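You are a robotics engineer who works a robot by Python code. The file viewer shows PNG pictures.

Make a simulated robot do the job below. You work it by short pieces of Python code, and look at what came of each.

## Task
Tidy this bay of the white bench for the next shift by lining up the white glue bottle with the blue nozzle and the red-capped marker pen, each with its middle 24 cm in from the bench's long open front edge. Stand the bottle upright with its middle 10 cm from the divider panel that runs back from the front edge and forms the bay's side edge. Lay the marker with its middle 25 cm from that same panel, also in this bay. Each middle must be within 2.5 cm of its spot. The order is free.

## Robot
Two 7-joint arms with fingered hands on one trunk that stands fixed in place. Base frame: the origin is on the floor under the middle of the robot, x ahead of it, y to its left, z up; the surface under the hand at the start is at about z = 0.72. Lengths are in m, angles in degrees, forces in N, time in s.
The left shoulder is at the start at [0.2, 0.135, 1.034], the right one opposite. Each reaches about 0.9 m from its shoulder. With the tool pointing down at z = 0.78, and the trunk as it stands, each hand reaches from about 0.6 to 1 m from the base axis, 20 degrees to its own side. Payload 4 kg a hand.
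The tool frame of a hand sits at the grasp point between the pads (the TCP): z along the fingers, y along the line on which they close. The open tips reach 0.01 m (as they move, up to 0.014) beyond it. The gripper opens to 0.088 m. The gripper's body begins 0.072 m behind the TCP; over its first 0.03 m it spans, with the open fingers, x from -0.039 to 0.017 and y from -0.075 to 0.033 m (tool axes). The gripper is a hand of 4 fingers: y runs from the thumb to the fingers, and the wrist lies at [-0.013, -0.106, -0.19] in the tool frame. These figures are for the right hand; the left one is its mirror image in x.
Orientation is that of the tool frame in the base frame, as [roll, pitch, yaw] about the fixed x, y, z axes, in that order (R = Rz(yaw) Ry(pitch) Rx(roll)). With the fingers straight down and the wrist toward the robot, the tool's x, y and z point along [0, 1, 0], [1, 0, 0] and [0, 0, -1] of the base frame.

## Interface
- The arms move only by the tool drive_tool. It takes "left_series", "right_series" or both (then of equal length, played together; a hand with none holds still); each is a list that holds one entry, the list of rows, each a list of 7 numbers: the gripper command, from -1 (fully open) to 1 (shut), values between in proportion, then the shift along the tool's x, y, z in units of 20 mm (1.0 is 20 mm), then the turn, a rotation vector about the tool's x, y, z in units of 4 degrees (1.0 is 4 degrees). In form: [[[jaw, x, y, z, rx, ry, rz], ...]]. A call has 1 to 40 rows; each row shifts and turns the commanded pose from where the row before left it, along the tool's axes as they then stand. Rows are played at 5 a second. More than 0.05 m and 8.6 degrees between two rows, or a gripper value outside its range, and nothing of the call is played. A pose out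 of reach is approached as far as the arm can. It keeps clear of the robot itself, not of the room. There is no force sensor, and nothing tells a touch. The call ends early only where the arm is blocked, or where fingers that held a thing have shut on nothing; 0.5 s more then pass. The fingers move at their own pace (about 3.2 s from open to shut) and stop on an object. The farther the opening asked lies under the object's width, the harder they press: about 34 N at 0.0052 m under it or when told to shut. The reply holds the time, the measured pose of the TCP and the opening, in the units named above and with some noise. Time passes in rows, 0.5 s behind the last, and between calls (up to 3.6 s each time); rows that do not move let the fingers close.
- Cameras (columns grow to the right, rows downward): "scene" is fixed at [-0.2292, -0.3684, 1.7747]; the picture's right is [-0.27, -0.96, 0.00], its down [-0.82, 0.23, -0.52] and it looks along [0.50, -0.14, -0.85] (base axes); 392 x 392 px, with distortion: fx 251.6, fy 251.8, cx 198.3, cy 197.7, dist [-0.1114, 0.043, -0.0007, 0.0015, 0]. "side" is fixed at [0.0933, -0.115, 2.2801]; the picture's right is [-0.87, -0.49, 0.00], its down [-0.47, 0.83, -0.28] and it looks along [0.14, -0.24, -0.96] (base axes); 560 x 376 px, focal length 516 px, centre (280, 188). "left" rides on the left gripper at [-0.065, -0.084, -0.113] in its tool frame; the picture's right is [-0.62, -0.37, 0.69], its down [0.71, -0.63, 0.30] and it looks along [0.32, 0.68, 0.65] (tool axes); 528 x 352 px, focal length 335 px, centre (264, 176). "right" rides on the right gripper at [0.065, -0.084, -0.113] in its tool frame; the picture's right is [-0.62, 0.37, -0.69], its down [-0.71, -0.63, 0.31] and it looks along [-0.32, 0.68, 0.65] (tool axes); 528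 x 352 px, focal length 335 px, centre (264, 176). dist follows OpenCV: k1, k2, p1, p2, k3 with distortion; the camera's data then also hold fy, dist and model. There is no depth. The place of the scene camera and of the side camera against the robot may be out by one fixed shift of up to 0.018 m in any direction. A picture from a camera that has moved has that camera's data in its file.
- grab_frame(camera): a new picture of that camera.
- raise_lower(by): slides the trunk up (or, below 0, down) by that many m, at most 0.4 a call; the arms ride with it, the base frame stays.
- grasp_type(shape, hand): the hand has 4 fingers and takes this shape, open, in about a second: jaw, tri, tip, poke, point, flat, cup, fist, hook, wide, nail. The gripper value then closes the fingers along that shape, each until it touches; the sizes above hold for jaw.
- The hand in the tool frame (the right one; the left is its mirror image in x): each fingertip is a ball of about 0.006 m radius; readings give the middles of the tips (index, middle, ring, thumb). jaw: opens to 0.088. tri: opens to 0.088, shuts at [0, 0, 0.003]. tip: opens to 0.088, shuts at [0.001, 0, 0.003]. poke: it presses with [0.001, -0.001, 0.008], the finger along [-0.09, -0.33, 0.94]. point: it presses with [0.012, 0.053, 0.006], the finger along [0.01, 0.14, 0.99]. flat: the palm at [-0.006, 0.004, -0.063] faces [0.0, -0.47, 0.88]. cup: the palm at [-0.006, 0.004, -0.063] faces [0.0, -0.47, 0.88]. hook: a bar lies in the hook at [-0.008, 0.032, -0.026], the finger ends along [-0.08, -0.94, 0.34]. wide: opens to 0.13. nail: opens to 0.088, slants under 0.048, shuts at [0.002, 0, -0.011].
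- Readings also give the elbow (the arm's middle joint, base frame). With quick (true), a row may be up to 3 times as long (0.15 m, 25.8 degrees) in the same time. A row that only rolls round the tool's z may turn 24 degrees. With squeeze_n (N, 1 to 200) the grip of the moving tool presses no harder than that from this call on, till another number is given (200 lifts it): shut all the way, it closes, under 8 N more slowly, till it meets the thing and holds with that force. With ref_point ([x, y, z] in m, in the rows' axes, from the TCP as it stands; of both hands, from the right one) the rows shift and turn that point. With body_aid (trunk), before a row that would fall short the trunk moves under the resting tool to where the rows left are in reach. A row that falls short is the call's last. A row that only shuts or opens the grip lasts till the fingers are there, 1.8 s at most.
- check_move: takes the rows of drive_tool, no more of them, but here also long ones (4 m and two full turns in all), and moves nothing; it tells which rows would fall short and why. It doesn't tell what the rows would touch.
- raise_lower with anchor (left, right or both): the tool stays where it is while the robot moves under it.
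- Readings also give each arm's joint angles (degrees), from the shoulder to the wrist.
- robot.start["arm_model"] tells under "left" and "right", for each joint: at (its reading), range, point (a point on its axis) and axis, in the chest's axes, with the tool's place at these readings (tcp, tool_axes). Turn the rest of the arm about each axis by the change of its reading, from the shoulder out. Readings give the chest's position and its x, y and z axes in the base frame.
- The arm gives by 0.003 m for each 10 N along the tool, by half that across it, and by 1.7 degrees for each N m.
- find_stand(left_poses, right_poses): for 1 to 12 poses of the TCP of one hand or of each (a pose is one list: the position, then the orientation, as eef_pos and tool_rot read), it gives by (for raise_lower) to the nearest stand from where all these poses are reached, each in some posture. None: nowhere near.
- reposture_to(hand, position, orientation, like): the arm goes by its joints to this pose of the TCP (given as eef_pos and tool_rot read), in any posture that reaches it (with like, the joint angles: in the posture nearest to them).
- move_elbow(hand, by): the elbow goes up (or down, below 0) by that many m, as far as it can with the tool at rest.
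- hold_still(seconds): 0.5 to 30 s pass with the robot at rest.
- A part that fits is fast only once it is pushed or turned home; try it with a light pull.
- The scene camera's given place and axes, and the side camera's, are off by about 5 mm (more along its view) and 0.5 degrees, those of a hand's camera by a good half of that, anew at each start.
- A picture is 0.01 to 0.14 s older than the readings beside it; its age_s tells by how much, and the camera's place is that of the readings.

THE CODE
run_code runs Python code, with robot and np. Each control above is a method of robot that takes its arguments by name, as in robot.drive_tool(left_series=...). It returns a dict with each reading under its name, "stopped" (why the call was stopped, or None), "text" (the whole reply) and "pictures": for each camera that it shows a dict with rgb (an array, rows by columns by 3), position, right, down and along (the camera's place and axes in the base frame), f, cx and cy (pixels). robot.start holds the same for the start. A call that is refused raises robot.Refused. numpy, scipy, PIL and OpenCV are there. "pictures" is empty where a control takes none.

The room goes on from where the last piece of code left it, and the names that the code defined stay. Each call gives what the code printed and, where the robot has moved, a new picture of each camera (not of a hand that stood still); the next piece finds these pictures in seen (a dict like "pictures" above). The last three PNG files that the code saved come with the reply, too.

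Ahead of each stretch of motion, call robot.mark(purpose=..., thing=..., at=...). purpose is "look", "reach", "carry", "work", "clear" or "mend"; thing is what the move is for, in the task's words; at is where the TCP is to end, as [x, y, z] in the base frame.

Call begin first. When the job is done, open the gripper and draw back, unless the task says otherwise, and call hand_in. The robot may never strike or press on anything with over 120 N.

Request:
begin()

```text
The code runs in /workdir/runs/start0.
t: 0.0
left_eef_pos: [0.6378, -0.0173, 1.0342]
left_tool_rot: [-179.9, 0.0, 90.0]
left_width: 0.0876
left_shape: jaw
left_fingertips: [[-0.0042, 0.0498, 0.002], [0.0096, 0.0498, 0.0023], [0.023, 0.0504, -0.0007], [0.0002, -0.049, 0.0013]]
left_joint angles: [-20.9, 7.2, 1.9, 120.0, -38.2, 22.5, 54.5]
left_elbow: [0.2778, 0.1042, 1.3871]
right_eef_pos: [0.3317, -0.4686, 0.9396]
right_tool_rot: [-179.8, -0.1, 90.0]
right_width: 0.0881
right_shape: jaw
right_fingertips: [[0.0048, 0.0485, 0.0017], [-0.0086, 0.0501, 0.0025], [-0.0227, 0.0499, 0.0003], [0.0007, -0.05, 0.0009]]
right_joint angles: [85.4, 15.6, -0.5, 129.5, 55.0, 47.3, -129.0]
right_elbow: [0.2097, -0.2665, 1.369]
trunk travel left (down, up): [-0.489, 0.281]
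chest position: [0.1999, -0.0008, 1.0332]
chest axes: [[1.0, -0.0004, -0.0011], [0.0004, 1.0, 0.0004], [0.0011, -0.0004, 1.0]]
at 0 s; pictures: scene, right, left, side
```

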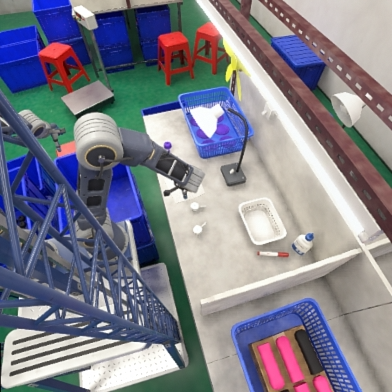

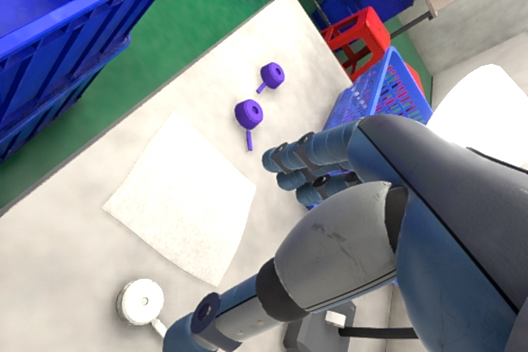

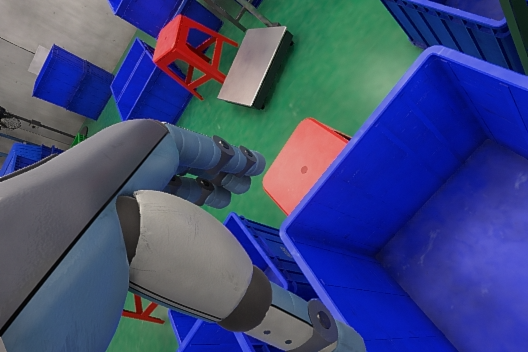

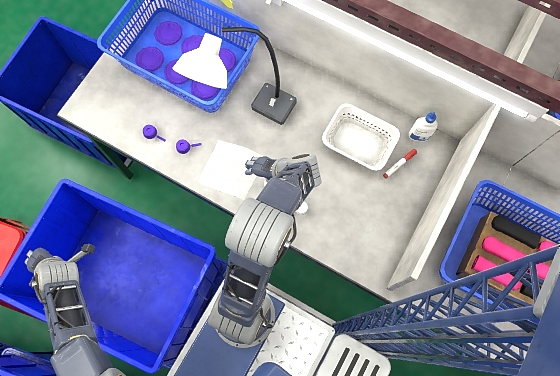

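```python
import numpy as np, cv2
from PIL import Image
st=robot.start
print(st.keys())
P=st['pictures']
for k,v in P.items():
    print(k,{a:b for a,b in v.items() if a!='rgb'})
print(st['arm_model'])
def up(img,box,s,name):
    x0,y0,x1,y1=box
    im=cv2.resize(img[y0:y1,x0:x1],None,fx=s,fy=s,interpolation=cv2.INTER_CUBIC)
    Image.fromarray(im).save(name)
up(P['scene']['rgb'],(130,80,392,392),4,'a.png')
up(P['side']['rgb'],(280,60,560,340),4,'b.png')
```

```text
dict_keys(['stopped', 'text', 't', 'left_eef_pos', 'left_tool_rot', 'left_width', 'left_shape', 'left_fingertips', 'left_joint angles', 'left_elbow', 'right_eef_pos', 'right_tool_rot', 'right_width', 'right_shape', 'right_fingertips', 'right_joint angles', 'right_elbow', 'trunk travel left (down, up)', 'chest position', 'chest axes', 'pictures', 'arm_model'])
scene {'position': array([-0.2292, -0.3684,  1.7747]), 'right': array([-0.2723, -0.9622,  0.    ]), 'down': array([-0.8202,  0.2321, -0.5229]), 'along': array([ 0.5031, -0.1424, -0.8524]), 'f': 251.6, 'cx': 198.3, 'cy': 197.7, 'fy': 251.8, 'dist': array([-0.1114,  0.043 , -0.0007,  0.0015,  0.    ]), 'model': 'radial', 'age_s': 0.104}
right {'position': array([ 0.2485, -0.4041,  1.0527]), 'right': array([ 0.3683, -0.6203,  0.6925]), 'down': array([-0.6318, -0.7134, -0.3029]), 'along': array([ 0.6819, -0.326 , -0.6547]), 'f': 334.6, 'cx': 264.0, 'cy': 176.0, 'age_s': 0.026}
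left {'position': array([ 0.5535, -0.0825,  1.1449]), 'right': array([-0.3699, -0.6189, -0.693 ]), 'down': array([-0.6303,  0.7151, -0.3022]), 'along': array([ 0.6825,  0.325 , -0.6546]), 'f': 334.6, 'cx': 264.0, 'cy': 176.0, 'age_s': 0.033}
side {'position': array([ 0.0933, -0.115 ,  2.2801]), 'right': array([-0.869 , -0.4949,  0.    ]), 'down': array([-0.475 ,  0.834 , -0.2807]), 'along': array([ 0.1389, -0.2439, -0.9598]), 'f': 516.5, 'cx': 280.0, 'cy': 188.0, 'age_s': 0.116}
{'left': {'at': [-20.95, 7.2, 1.9, 119.97, -38.2, 22.49, 54.45], 'range': [[-124.0, 124.0], [-84.0, 118.0], [-147.0, 147.0], [2.0, 147.0], [-164.0, 164.0], [-115.0, 115.0], [-172.0, 172.0]], 'point': [[-0.0009, 0.1353, -0.1496], [-0.0011, 0.1354, 0.0004], [0.0114, 0.1306, 0.1077], [0.0746, 0.1051, 0.3535], [0.1703, 0.0647, 0.3213], [0.3298, -0.0031, 0.1902], [0.372, -0.0031, 0.1343]], 'axis': [[-0.0011, 0.0004, 1.0], [0.3575, 0.9339, 0.0], [-0.116, 0.0444, -0.9923], [0.388, 0.9216, -0.0041], [-0.7341, 0.3117, 0.6032], [0.6495, 0.5813, 0.4901], [-0.6026, 0.0006, 0.798]], 'slides': [False, False, False, False, False, False, False], 'tcp': [0.4359, -0.0158, 0.0005], 'tool_axes': [[0.0004, 1.0, -0.0004], [1.0, -0.0004, 0.001], [0.001, -0.0004, -1.0]]}, 'right': {'at': [85.45, 15.56, -0.54, 129.55, 55.04, 47.31, -129.04], 'range': [[-124.0, 124.0], [-84.0, 118.0], [-147.0, 147.0], [2.0, 147.0], [-164.0, 164.0], [-115.0, 115.0], [-172.0, 172.0]], 'point': [[-0.0009, -0.1347, -0.1495], [-0.0011, -0.1346, 0.0005], [0.0011, -0.1635, 0.1047], [0.0087, -0.2664, 0.3379], [0.0149, -0.3551, 0.2752], [0.0233, -0.4792, 0.097], [0.0655, -0.4792, 0.0412]], 'axis': [[0.0011, -0.0004, -1.0], [0.9968, 0.0793, 0.001], [0.0203, -0.267, 0.9635], [0.9975, 0.0703, -0.0015], [0.039, -0.5712, -0.8199], [0.6195, -0.63, 0.4683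], [0.6027, -0.0005, -0.798]], 'slides': [False, False, False, False, False, False, False], 'tcp': [0.1295, -0.4667, -0.0927], 'tool_axes': [[0.0004, 1.0, -0.0004], [1.0, -0.0004, 0.0011], [0.0011, -0.0004, -1.0]]}}
at 0 s; pictures: a.png, b.png
```

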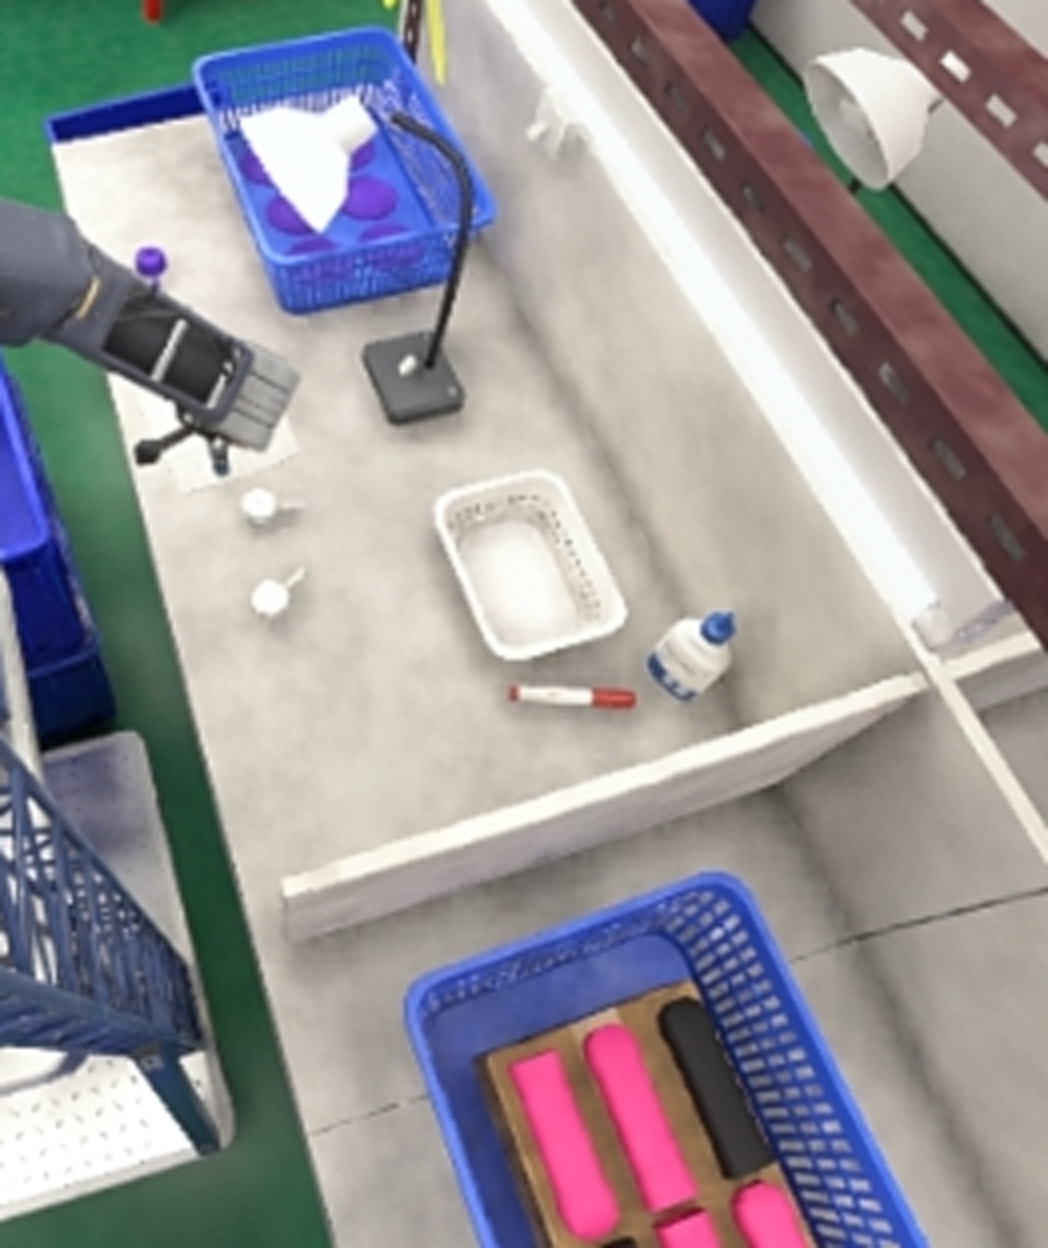

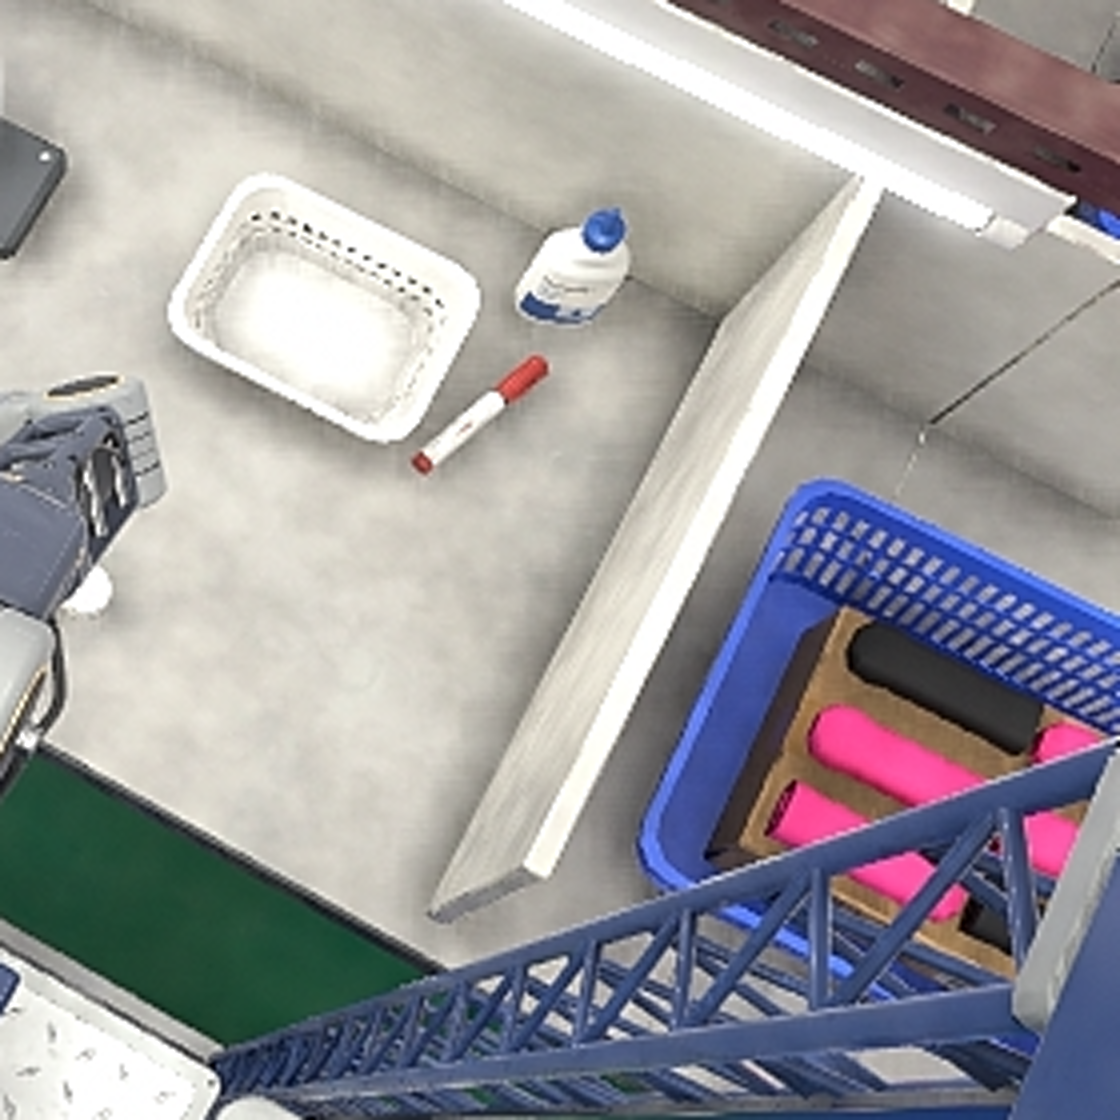

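```python
def Kd(c):
    K=np.array([[c['f'],0,c['cx']],[0,c.get('fy',c['f']),c['cy']],[0,0,1.]])
    d=np.array(c.get('dist',np.zeros(5)),float)
    return K,d
def Rc(c): return np.array([c['right'],c['down'],c['along']])
def ray(c,u,v):
    K,d=Kd(c)
    p=cv2.undistortPointsIter(np.array([[[u,v]]],float),K,d,None,None,(cv2.TERM_CRITERIA_COUNT,50,0))[0,0]
    r=Rc(c).T@np.array([p[0],p[1],1]);return np.array(c['position']),r/np.linalg.norm(r)
def onz(c,u,v,z):
    o,r=ray(c,u,v);return o+r*(z-o[2])/r[2]
def proj(c,X):
    X=np.atleast_2d(X);K,d=Kd(c)
    Y=(X-np.array(c['position']))@Rc(c).T
    x=Y[:,0]/Y[:,2];y=Y[:,1]/Y[:,2];r2=x*x+y*y
    rad=1+d[0]*r2+d[1]*r2**2+d[4]*r2**3
    xd=x*rad+2*d[2]*x*y+d[3]*(r2+2*x*x);yd=y*rad+d[2]*(r2+2*y*y)+2*d[3]*x*y
    o=np.stack([K[0,0]*xd+K[0,2],K[1,1]*yd+K[1,2]],1)
    o[Y[:,2]<=0]=-1e4
    return o
def tri(*obs):
    A=np.zeros((3,3));b=np.zeros(3);rs=[]
    for c,u,v in obs:
        o,r=ray(c,u,v);M=np.eye(3)-np.outer(r,r);A+=M;b+=M@o;rs.append((o,M))
    X=np.linalg.solve(A,b)
    return X,[round(float(np.linalg.norm(M@(X-o))),4) for o,M in rs]
def ortho(c,z,xr,yr,res=0.001,grid=0.1,name=None):
    # columns: -x to the right ; rows: +y downward
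    xs=np.arange(xr[1],xr[0],-res);ys=np.arange(yr[0],yr[1],res)
    X,Y=np.meshgrid(xs,ys)
    uv=proj(c,np.stack([X.ravel(),Y.ravel(),np.full(X.size,z)],1)).astype(np.float32)
    im=cv2.remap(c['rgb'],uv[:,0].reshape(X.shape),uv[:,1].reshape(X.shape),cv2.INTER_CUBIC)
    im=np.ascontiguousarray(im)
    if grid:
        ov=im.copy()
        for x in np.arange(np.ceil(xr[0]/grid),np.floor(xr[1]/grid)+1)*grid:
            u=int(round((xr[1]-x)/res));cv2.line(ov,(u,0),(u,im.shape[0]),(255,0,0),1);cv2.putText(im,'%.2f'%x,(u+2,12),0,0.45,(255,0,0),1)
        for y in np.arange(np.ceil(yr[0]/grid),np.floor(yr[1]/grid)+1)*grid:
            v=int(round((y-yr[0])/res));cv2.line(ov,(0,v),(im.shape[1],v),(255,0,0),1);cv2.putText(im,'%.2f'%y,(2,v-2),0,0.45,(255,0,0),1)
        im=cv2.addWeighted(im,0.7,ov,0.3,0)
    if name: Image.fromarray(im).save(name)
    return im
np.set_printoptions(precision=4,suppress=True)
S=P['scene'];D=P['side'];R0=P['right']
ortho(S,0.72,(-0.4,0.7),(-1.1,-0.2),name='a.png')
ortho(D,0.72,(-0.4,0.7),(-1.1,-0.2),name='b.png')
ortho(R0,0.72,(-0.1,1.0),(-1.1,-0.2),name='c.png')
```

```text
at 0 s; pictures: a.png, b.png, c.png
```

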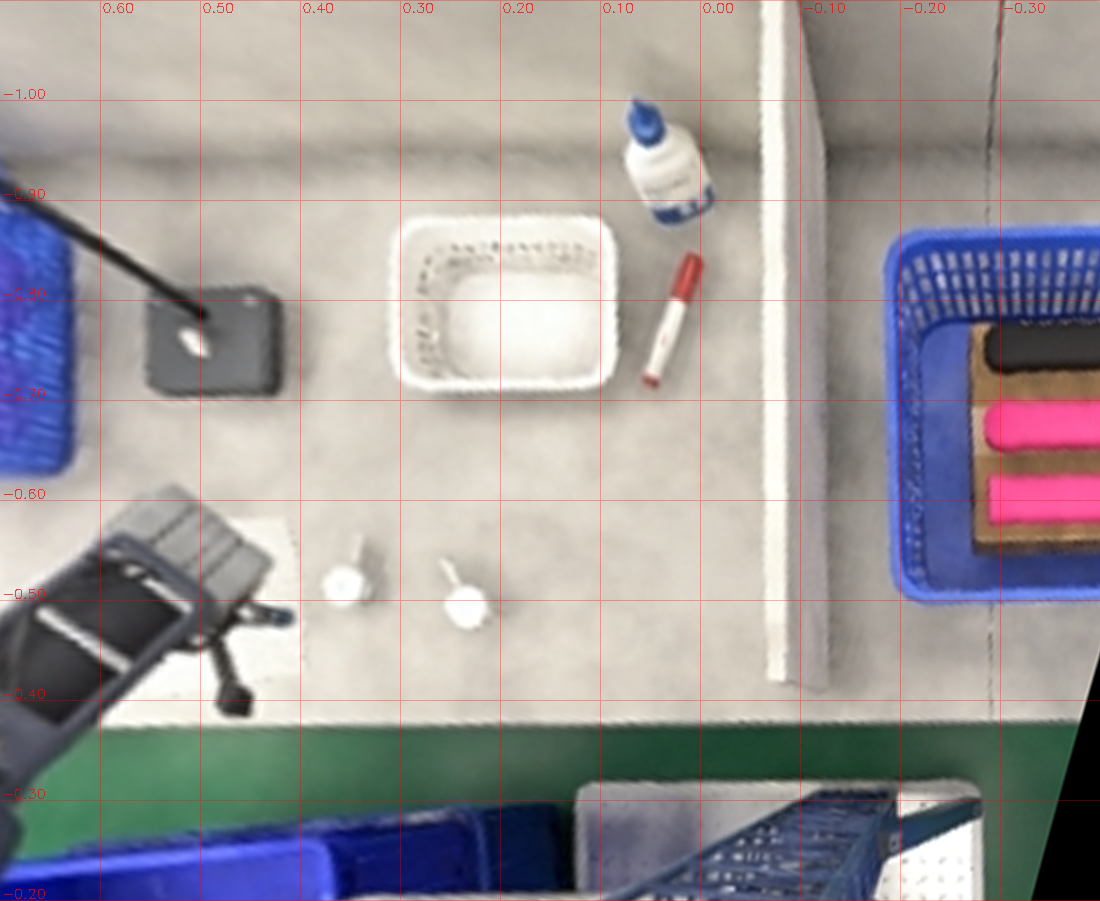

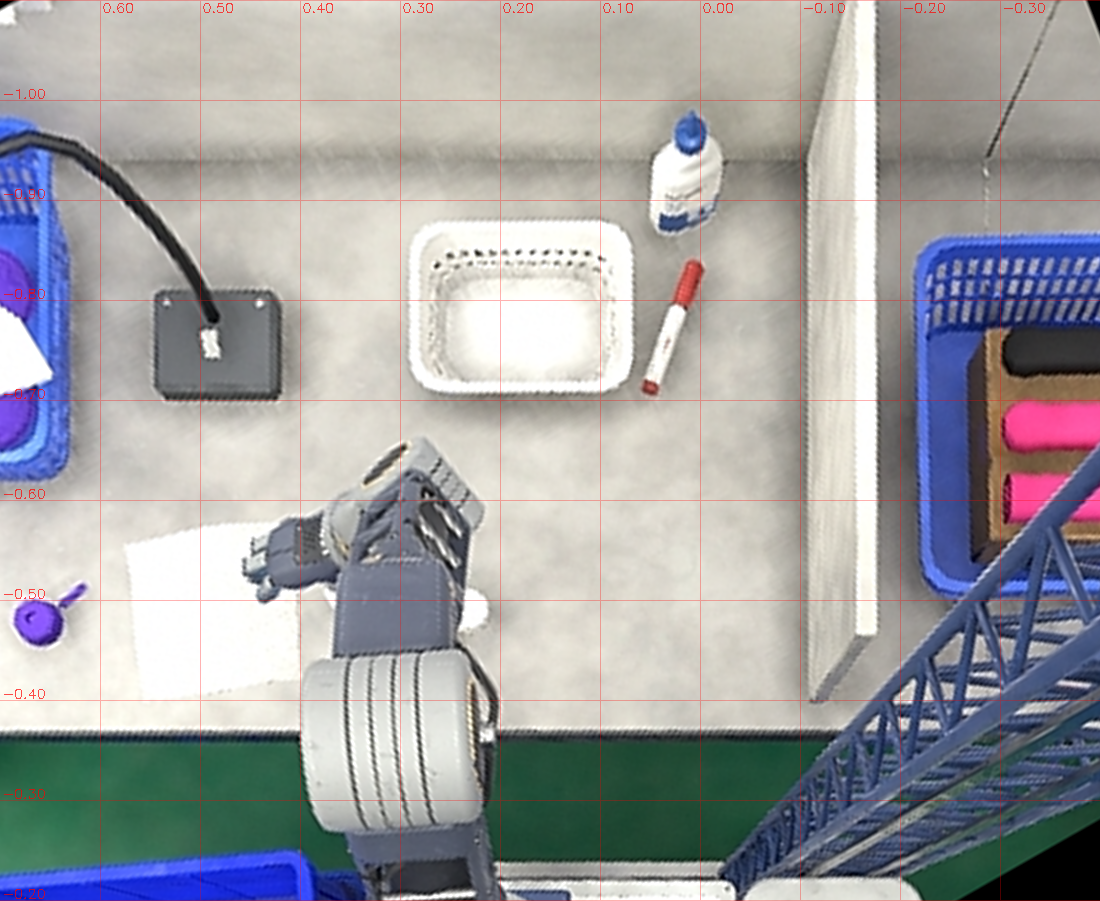

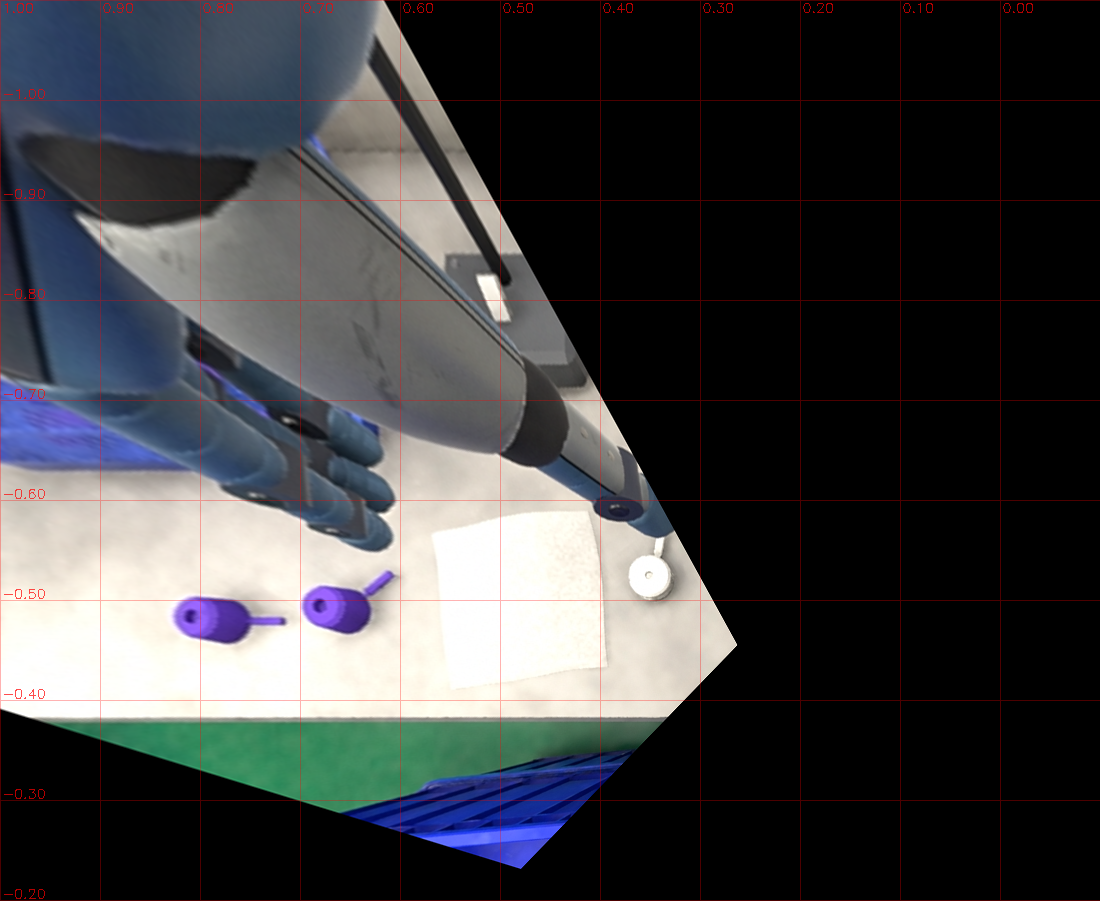

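```python
def avg(cam,n=8):
    fr=[robot.grab_frame(camera=cam)['pictures'][cam] for _ in range(n)]
    c=dict(fr[-1]);c['rgb']=np.mean([f['rgb'].astype(float) for f in fr],0).round().astype(np.uint8)
    for k in ('position','right','down','along'): c[k]=np.mean([f[k] for f in fr],0)
    return c
S=avg('scene');D=avg('side');R0=avg('right')
def zoom(c,box,s,name,step=10):
    x0,y0,x1,y1=box
    im=cv2.resize(c['rgb'][y0:y1,x0:x1],None,fx=s,fy=s,interpolation=cv2.INTER_CUBIC).copy()
    for u in range((x0//step+1)*step,x1,step):
        U=int((u-x0+.5)*s);cv2.line(im,(U,0),(U,8),(255,0,0),1);cv2.putText(im,str(u),(U-12,22),0,0.4,(255,0,0),1)
        for v in range((y0//step+1)*step,y1,step):
            cv2.circle(im,(U,int((v-y0+.5)*s)),1,(255,0,0),-1)
    for v in range((y0//step+1)*step,y1,step):
        V=int((v-y0+.5)*s);cv2.line(im,(0,V),(8,V),(255,0,0),1);cv2.putText(im,str(v),(10,V+4),0,0.4,(255,0,0),1)
    Image.fromarray(im).save(name)
zoom(S,(230,190,330,270),11,'a.png')
zoom(D,(360,95,460,190),11,'b.png')
print(robot.grab_frame(camera='side')['text'])
# panel top front corner
print(tri((S,130+284/4-.5,80+880/4-.5),(D,280+524/4-.5,60+866/4-.5)))
print(tri((S,130+287/4-.5,80+897/4-.5),(D,280+549/4-.5,60+877/4-.5)))
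print('tip',tri((S,130+732/4-.5,80+614/4-.5),(D,280+619/4-.5,60+210/4-.5)))
print('mk',tri((S,130+510/4-.5,80+692/4-.5),(D,280+417/4-.5,60+468/4-.5)))
print('mk',tri((S,130+636/4-.5,80+699/4-.5),(D,280+544/4-.5,60+360/4-.5)))
print('lamp end',tri((S,130+930/4-.5,80+630/4-.5),(D,280+1010/4-.5,60+232/4-.5)))
```

```text
taken
(array([-0.1116, -0.4064,  0.9954]), [0.0025, 0.0025])
(array([-0.1256, -0.4047,  1.0091]), [0.0023, 0.0023])
tip (array([ 0.0165, -0.8934,  0.8943]), [0.002, 0.002])
mk (array([ 0.0527, -0.7127,  0.7157]), [0.0038, 0.0038])
mk (array([ 0.0043, -0.8419,  0.7219]), [0.0032, 0.0032])
lamp end (array([-0.1381, -0.7445,  1.3105]), [0.0009, 0.0009])
at 0 s; pictures: a.png, b.png
```

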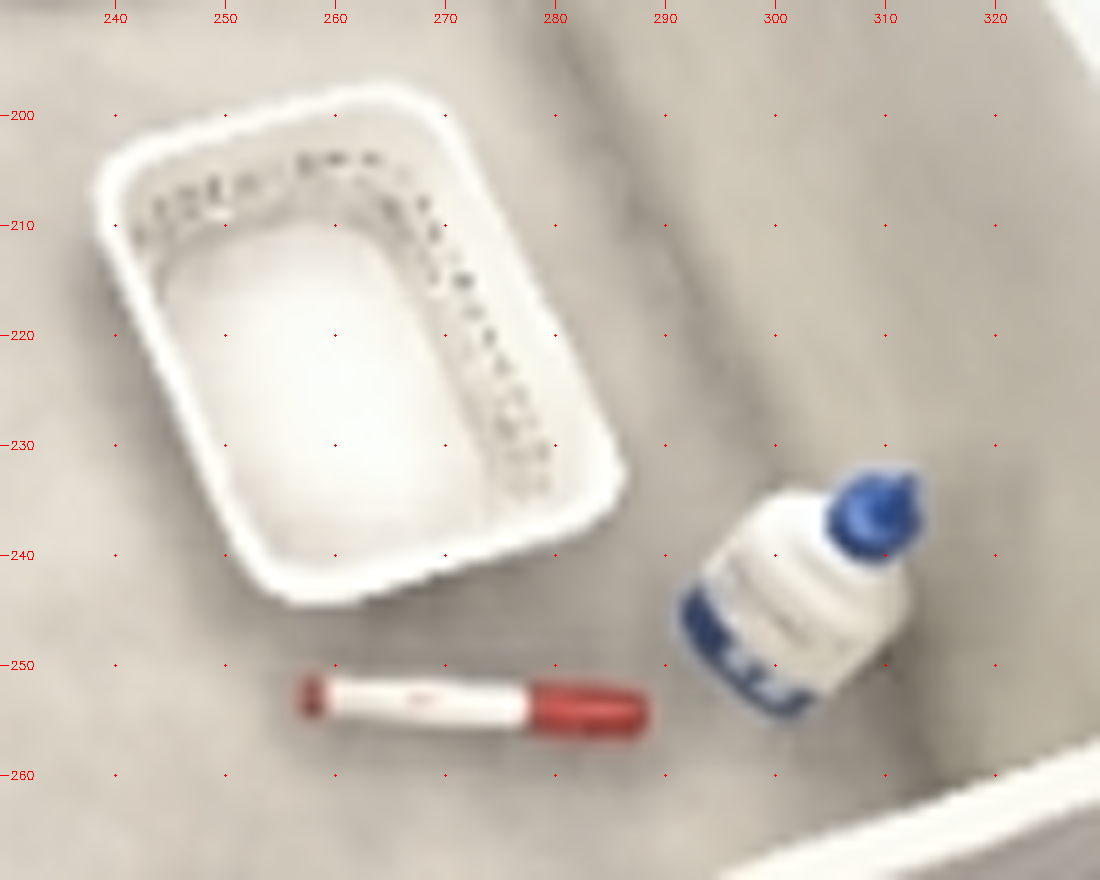

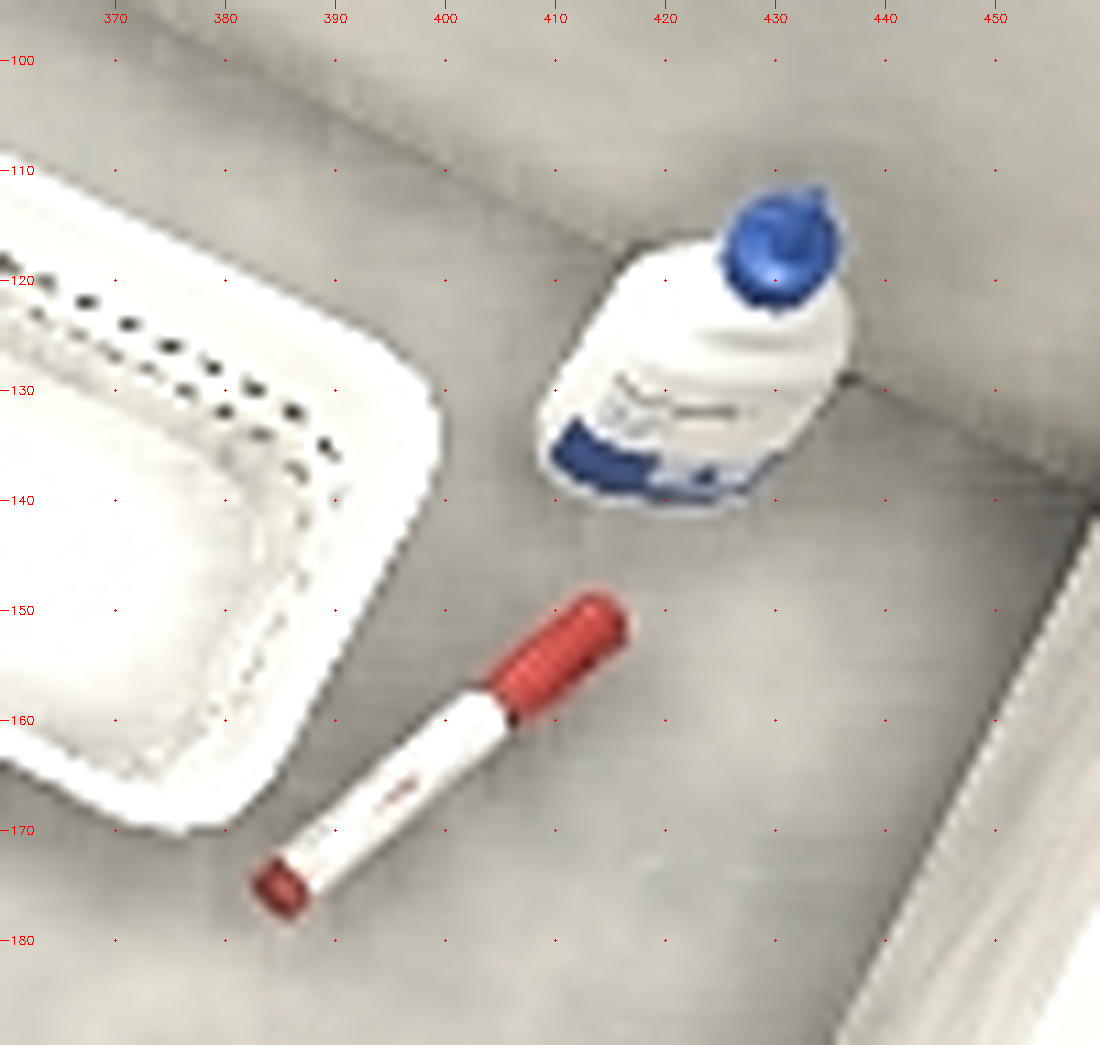

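```python
from scipy.spatial.transform import Rotation as Rot
from scipy.optimize import least_squares
AM=st['arm_model']['right']
chest=np.array(st['chest position']);CA=np.array(st['chest axes'])
def fk(q,ch=None):
    ch=chest if ch is None else ch
    R=np.eye(3);t=np.zeros(3);pts=[];axs=[]
    for i in range(7):
        p=np.array(AM['point'][i]);a=np.array(AM['axis'][i]);a=a/np.linalg.norm(a)
        pts.append(R@p+t);axs.append(R@a)
        Ri=Rot.from_rotvec(a*np.radians(q[i]-AM['at'][i])).as_matrix()
        t=R@(p-Ri@p)+t;R=R@Ri
    tcp=R@np.array(AM['tcp'])+t;T=R@np.array(AM['tool_axes']).T
    return CA.T@tcp+ch,CA.T@T,np.array(pts)@CA+ch,np.array(axs)@CA
q0=np.array(st['right_joint angles'])
tcp,T,pts,axs=fk(q0);print(tcp,T,pts)
def overlay(c,box,s,name,lines):
    x0,y0,x1,y1=box
    im=cv2.resize(c['rgb'][y0:y1,x0:x1],None,fx=s,fy=s,interpolation=cv2.INTER_CUBIC).copy()
    for L,col in lines:
        uv=((proj(c,np.array(L))-[x0,y0]+.5)*s).astype(int)
        for a,b in zip(uv[:-1],uv[1:]): cv2.line(im,tuple(map(int,a)),tuple(map(int,b)),col,1)
        if len(uv)<15:
            for a in uv: cv2.circle(im,tuple(map(int,a)),3,col,-1)
    Image.fromarray(im).save(name)
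W=pts[5]
lines=[([pts[1],pts[3],W,pts[6],tcp],(255,0,0)),([W-axs[5]*.05,W+axs[5]*.05],(0,255,0)),([W,W-axs[6]*.05,W-axs[6]*.1],(255,255,0)),([R0['position']],(255,0,255))]+[([tcp+T@np.array(f)],(0,255,255)) for f in st['right_fingertips']]
overlay(S,(60,100,220,260),7,'a.png',lines)
overlay(D,(190,130,350,350),5,'b.png',lines)
up(D['rgb'],(0,220,150,376),6,'c.png')
```

```text
[ 0.3296 -0.4676  0.9401] [[-0.0007  1.     -0.0003]
 [ 1.      0.0007  0.0001]
 [ 0.0001 -0.0003 -1.    ]] [[ 0.1988 -0.1354  0.8836]
 [ 0.1987 -0.1354  1.0336]
 [ 0.2011 -0.1644  1.1378]
 [ 0.209  -0.2676  1.3709]
 [ 0.2153 -0.3562  1.3082]
 [ 0.2237 -0.4803  1.1299]
 [ 0.2658 -0.4802  1.0741]]
at 0 s; pictures: a.png, b.png, c.png
```

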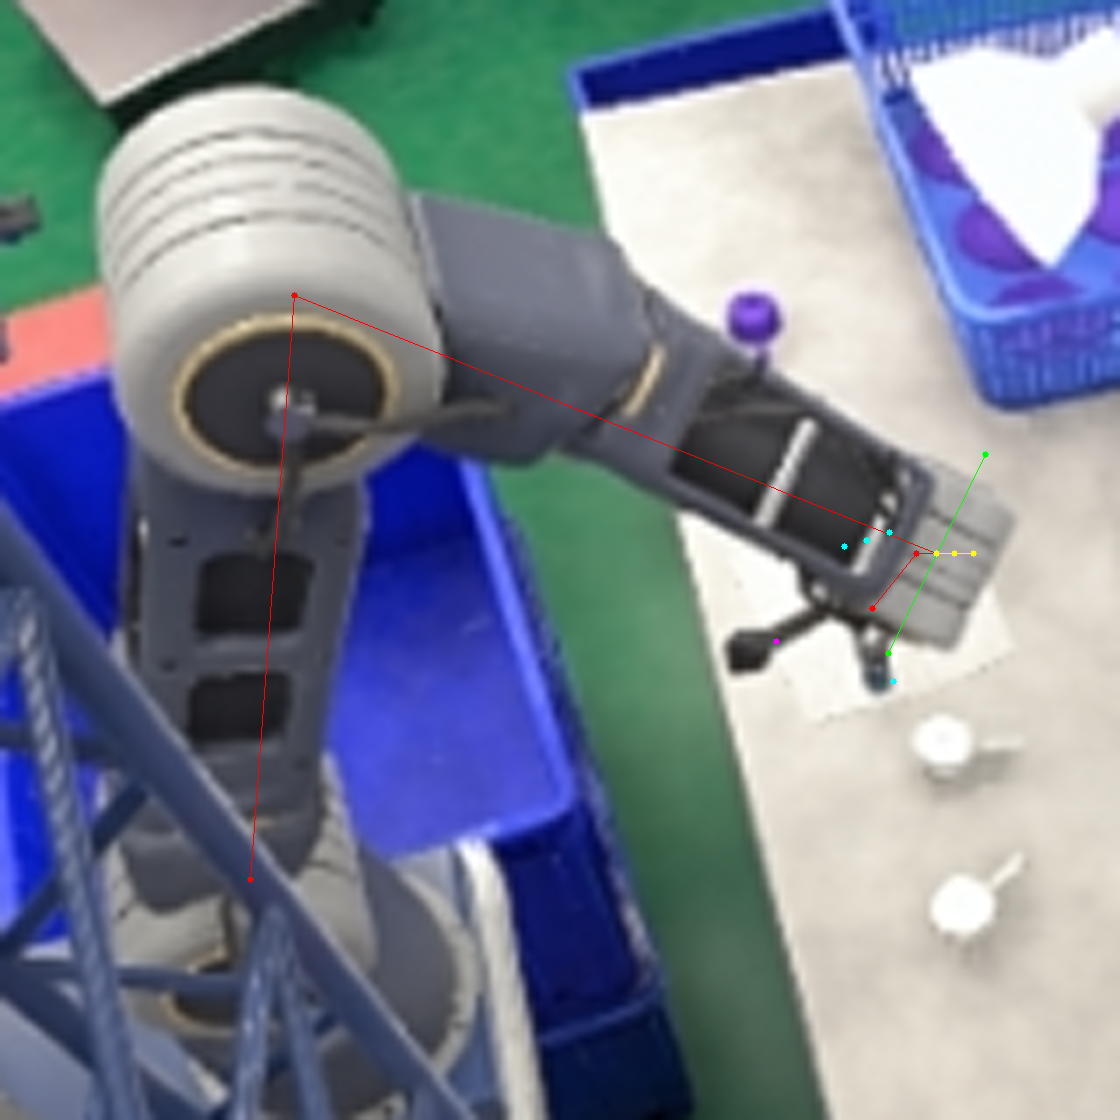

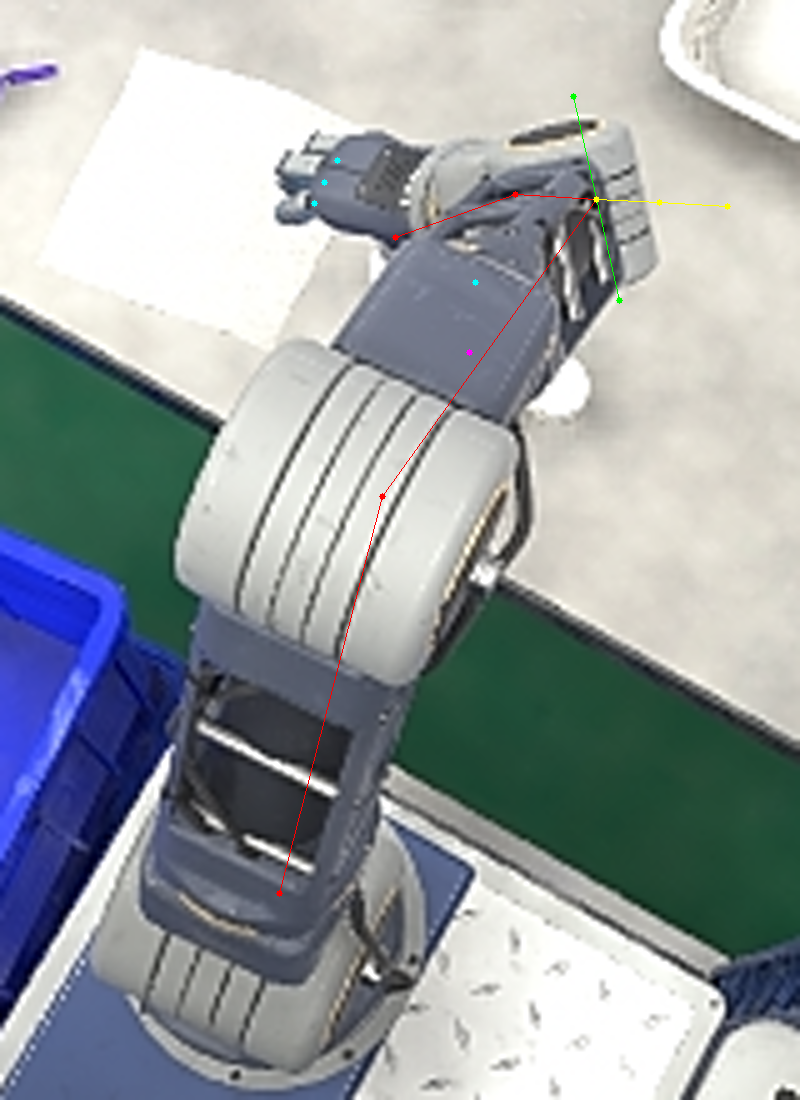

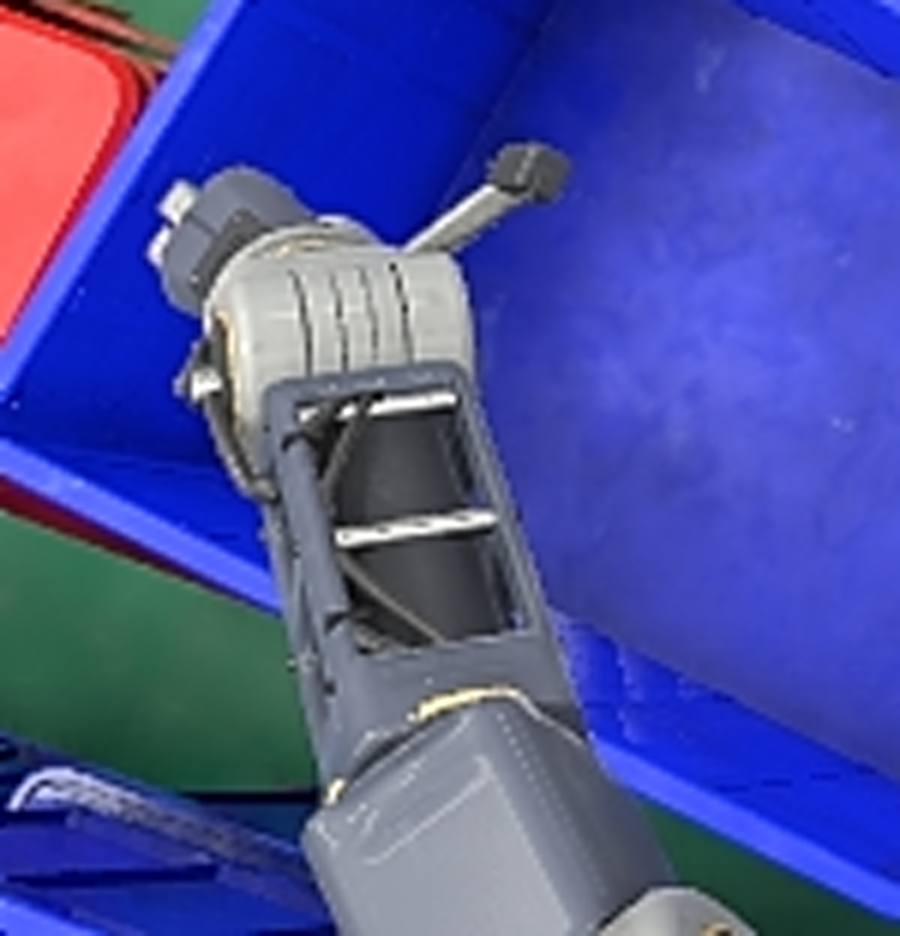

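```python
def RPY(r,p,y): return Rot.from_euler('xyz',[r,p,y],degrees=True).as_matrix()
def toRPY(R): return Rot.from_matrix(R).as_euler('xyz',degrees=True)
rng=np.array(AM['range'])
def ik(p,R,qs,w=2e-4):
    def f(q):
        t,T,pts,_=fk(q)
        return np.r_[(t-p)*10,Rot.from_matrix(T@R.T).as_rotvec()*2,(q-qs)*w,q[2]*w*.3]
    s=least_squares(f,np.clip(qs,rng[:,0]+.1,rng[:,1]-.1),bounds=(rng[:,0],rng[:,1]))
    return s.x,np.linalg.norm(s.fun[:6])
poses={'look':([0.07,-0.68,0.97],(180,-30,-70)),'pre':([0.005,-0.85,0.93],(180,-35,-80)),'cap':([0.01,-0.9,0.865],(180,-35,-80)),
'place':([-0.014,-0.62,0.865],(180,-35,-95)),'mk':([0.02,-0.785,0.73],(180,-15,-109)),'mk0':([0.02,-0.785,0.73],(180,0,-109)),'mkp':([0.136,-0.62,0.73],(180,-15,-90)),'mkp2':([0.136,-0.62,0.73],(180,-15,0))}
for k,(p,o) in poses.items():
    for qs in ([95,50,0,70,110,-40,-20],[95,50,0,70,-60,40,150]):
        q,e=ik(np.array(p),RPY(*o),np.array(qs,float));print(k,q.round(0),round(e,4),fk(q)[2][3],fk(q)[2][5])
def rows_from(p,R,seq):
    rows=[]
    for pn,Rn,j in seq:
        d=R.T@(np.array(pn)-p)/0.02;r=np.degrees(Rot.from_matrix(R.T@Rn).as_rotvec())/4
        rows.append([float(j)]+[float(x) for x in d]+[float(x) for x in r]);p=np.array(pn);R=Rn
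    return rows
p0=np.array(st['right_eef_pos']);Rs=RPY(*st['right_tool_rot'])
seq=[([0.2,-0.57,0.96],RPY(180,-15,10),-1)]+[(poses[k][0],RPY(*poses[k][1]),-1) for k in ('look','pre','cap','place','mk','mkp')]
r=robot.check_move(right_series=[rows_from(p0,Rs,seq)]);print(r)
```

```text
look [100.  24.   2. 116.  82. -20. -19.] 0.0002 [ 0.1675 -0.3122  1.3484] [ 0.1333 -0.5443  1.1281]
look [101.  24.   2. 116. -98.  20. 161.] 0.0003 [ 0.1666 -0.3121  1.3483] [ 0.1334 -0.5444  1.1281]
pre [104.  52.   6.  73. 108. -28. -42.] 0.0001 [ 0.1289 -0.4326  1.2288] [ 0.0886 -0.7142  1.0783]
pre [101.  51.   1.  73. -67.  26. 136.] 0.0 [ 0.1394 -0.4346  1.2292] [ 0.0887 -0.7143  1.0783]
cap [103.  66.   8.  55. 111. -32. -47.] 0.0002 [ 0.1269 -0.4726  1.1452] [ 0.0936 -0.7642  1.0133]
cap [101.  66.   3.  55. -64.  30. 131.] 0.0001 [ 0.1355 -0.4741  1.1459] [ 0.0937 -0.7643  1.0133]
place [111.  37.   8. 124.  61. -41.  23.] 0.0003 [ 0.1149 -0.3658  1.3004] [ 0.1019 -0.5105  1.0133]
place [ 57.  59. -62. 124. -30. -15. 141.] 0.0003 [ 0.3437 -0.4197  1.2052] [ 0.102  -0.5106  1.0133]
mk [ 99.  76.   8.  54. 123. -60. -39.] 0.0002 [ 0.1497 -0.4909  1.084 ] [ 0.1401 -0.7615  0.9101]
mk [ 97.  76.   3.  53. -52.  59. 140.] 0.0001 [ 0.1587 -0.4919  1.0847] [ 0.1401 -0.7616  0.9101]
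mk0 [ 98.  93.  15.  14. 129. -85. -69.] 0.0114 [ 0.1584 -0.491   0.9766] [ 0.1244 -0.8059  0.92  ]
mk0 [ 97.  93.  10.  14. -47.  85. 111.] 0.012 [ 0.1588 -0.491   0.9764] [ 0.1244 -0.8059  0.92  ]
mkp [ 84.  55.   0. 112.  93. -39.   3.] 0.0002 [ 0.2298 -0.4491  1.2124] [ 0.2419 -0.5587  0.9101]
mkp [ 63.  59. -27. 112. -65.  18. 172.] 0.0004 [ 0.3338 -0.4324  1.1914] [ 0.242  -0.5588  0.9101]
mkp2 [124.  55.  19. 118. -31. -23.  10.] 0.0008 [ 0.0316 -0.4045  1.2096] [ 0.0748 -0.5141  0.9102]
mkp2 [ 92.  55. -19. 118. -51. -43.  50.] 0.0004 [ 0.1736 -0.4511  1.2098] [ 0.0747 -0.5141  0.9102]
{'stopped': None, 'text': 'every row is in reach\nright fingertips at the last pose, as now bent (base frame): [[0.087, -0.624, 0.73], [0.086, -0.611, 0.725], [0.086, -0.597, 0.725], [0.186, -0.619, 0.73]]', 'every row is in reach': '', 'right fingertips at the last pose, as now bent (base frame)': [[0.087, -0.624, 0.73], [0.086, -0.611, 0.725], [0.086, -0.597, 0.725], [0.186, -0.619, 0.73]], 'pictures': {}}
at 0 s; pictures: scene, side
```

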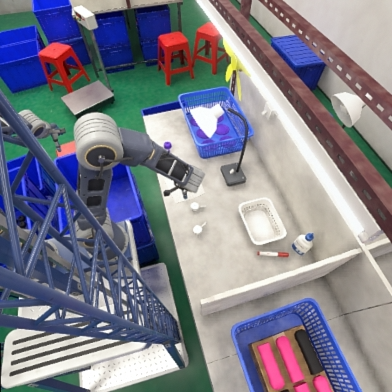

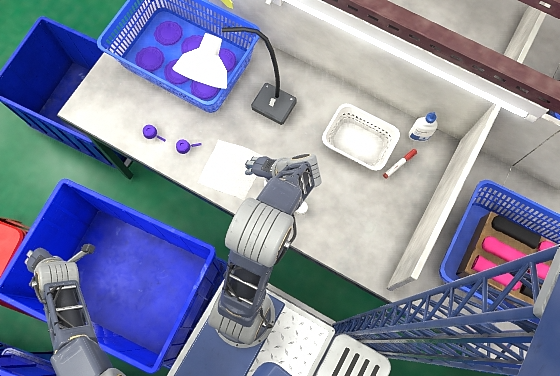

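```python
Rcam=Rc(P['right'])@RPY(*st['right_tool_rot']);print(Rcam)
def handcam(p,R):
    c=dict(R0);M=Rcam@R.T
    c['position']=np.array(p)+R@np.array([0.065,-0.084,-0.113]);c['right'],c['down'],c['along']=M
    return c
world=[([[0.01,-0.9,0.72],[0.01,-0.9,0.895]],(0,0,255)),([[0.045,-0.72,0.73],[-0.002,-0.85,0.73]],(255,0,0)),
([[-0.114,y,0.72] for y in np.linspace(-0.41,-0.95,20)]+[[x,-0.95,0.72] for x in np.linspace(-0.114,0.3,20)],(0,160,0)),([[x,-0.38,0.72] for x in np.linspace(-0.3,0.3,20)],(0,0,0))]
ims=[]
for p,o in [([0.13,-0.69,0.96],(180,-30,-50)),([0.09,-0.72,0.96],(180,-30,-65)),([0.05,-0.78,0.95],(180,-35,-75)),poses['pre']]:
    overlay(handcam(p,RPY(*o)),(0,0,528,352),1,'t.png',world);ims.append(np.array(Image.open('t.png')))
Image.fromarray(np.vstack([np.hstack(ims[:2]),np.hstack(ims[2:])])).save('t.png')
q1,e=ik(np.array([0.09,-0.72,0.96]),RPY(180,-30,-65),np.array([95,30,0,110,90,-20,-20.]));print(q1)
for s in np.linspace(0,1,7):
    t,T,pts,_=fk(q0+(q1-q0)*s);print(t,toRPY(T).round(0),pts[5],pts[3])
```

```text
[[-0.6191  0.3659 -0.6949]
 [-0.7139 -0.6307  0.3039]
 [-0.3271  0.6842  0.6517]]
[ 96.6197  28.9106  -0.9432 109.1909  84.4974 -16.8047 -23.0178]
[ 0.3296 -0.4676  0.9401] [-180.   -0.   90.] [ 0.2237 -0.4803  1.1299] [ 0.209  -0.2676  1.3709]
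[ 0.3088 -0.5217  0.9348] [-177.   -2.   64.] [ 0.2127 -0.4987  1.1289] [ 0.2053 -0.2808  1.3655]
[ 0.2811 -0.5735  0.9334] [-177.   -4.   38.] [ 0.2006 -0.5165  1.1275] [ 0.2007 -0.2936  1.3596]
[ 0.2457 -0.6219  0.9354] [-178.   -8.   12.] [ 0.1874 -0.5335  1.1258] [ 0.1952 -0.3061  1.3533]
[ 0.2016 -0.6645  0.9408] [-180.  -13.  -14.] [ 0.173  -0.5497  1.1236] [ 0.189  -0.3181  1.3464]
[ 0.1492 -0.6984  0.9491] [179. -21. -39.] [ 0.1576 -0.565   1.121 ] [ 0.182  -0.3296  1.3391]
[ 0.09 -0.72  0.96] [-180.  -30.  -65.] [ 0.1413 -0.5793  1.1181] [ 0.1743 -0.3406  1.3313]
at 0 s; pictures: t.png
```

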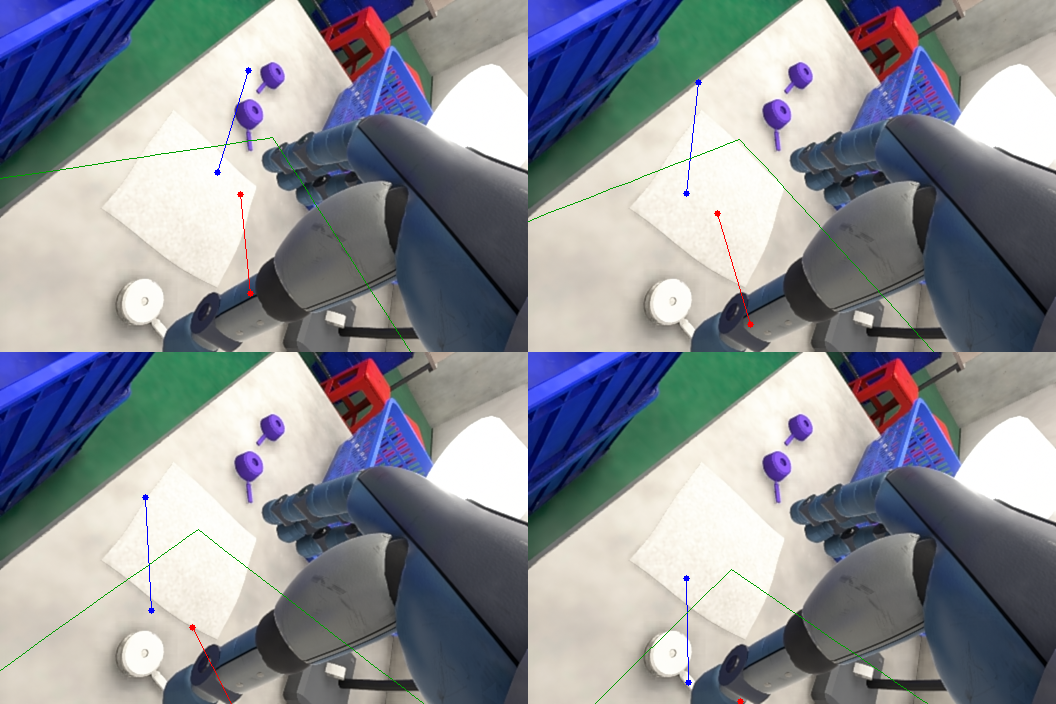

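```python
pA=[0.10,-0.69,0.95];oA=[180,-28,-58]
q1,e=ik(np.array(pA),RPY(*oA),np.array([95,30,0,110,85,-20,-25.]));print(q1)
robot.mark(purpose='reach',thing='white glue bottle with the blue nozzle',at=[0.01,-0.9,0.865])
r=robot.grasp_type(shape='tri',hand='right')
r=robot.reposture_to(hand='right',position=pA,orientation=oA,like=[float(x) for x in q1]);print(r['text'])
last=r
H1=avg('right');S1=avg('scene');D1=avg('side')
zoom(H1,(0,0,528,352),2,'a.png',step=20)
```

```text
[103.4119  26.2845   6.0133 115.8315  67.6457 -15.8081 -14.3565]
t: 4.5
left_eef_pos: [0.6378, -0.0175, 1.0343]
left_tool_rot: [-179.9, 0.0, 90.0]
left_width: 0.0876
left_shape: jaw
left_fingertips: [[-0.0042, 0.0498, 0.002], [0.0096, 0.0498, 0.0023], [0.023, 0.0504, -0.0007], [0.0002, -0.049, 0.0013]]
left_joint angles: [-20.9, 7.3, 2.0, 119.9, -38.1, 22.6, 54.3]
left_elbow: [0.276, 0.1055, 1.3865]
right_eef_pos: [0.1, -0.689, 0.9498]
right_tool_rot: [179.7, -28.0, -57.8]
right_width: 0.0865
right_shape: tri
right_fingertips: [[0.0072, 0.0484, 0.0016], [-0.007, 0.0498, 0.0032], [-0.0211, -0.0062, -0.046], [0.0007, -0.05, 0.0009]]
right_joint angles: [103.6, 26.3, 5.9, 115.9, 66.6, -15.8, -13.6]
right_elbow: [0.1594, -0.3249, 1.3423]
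trunk travel left (down, up): [-0.489, 0.281]
chest position: [0.1998, -0.0008, 1.0333]
chest axes: [[1.0, 0.0, -0.0009], [0.0, 1.0, 0.0005], [0.0009, -0.0005, 1.0]]
at 5 s; pictures: scene, right, side, a.png
```

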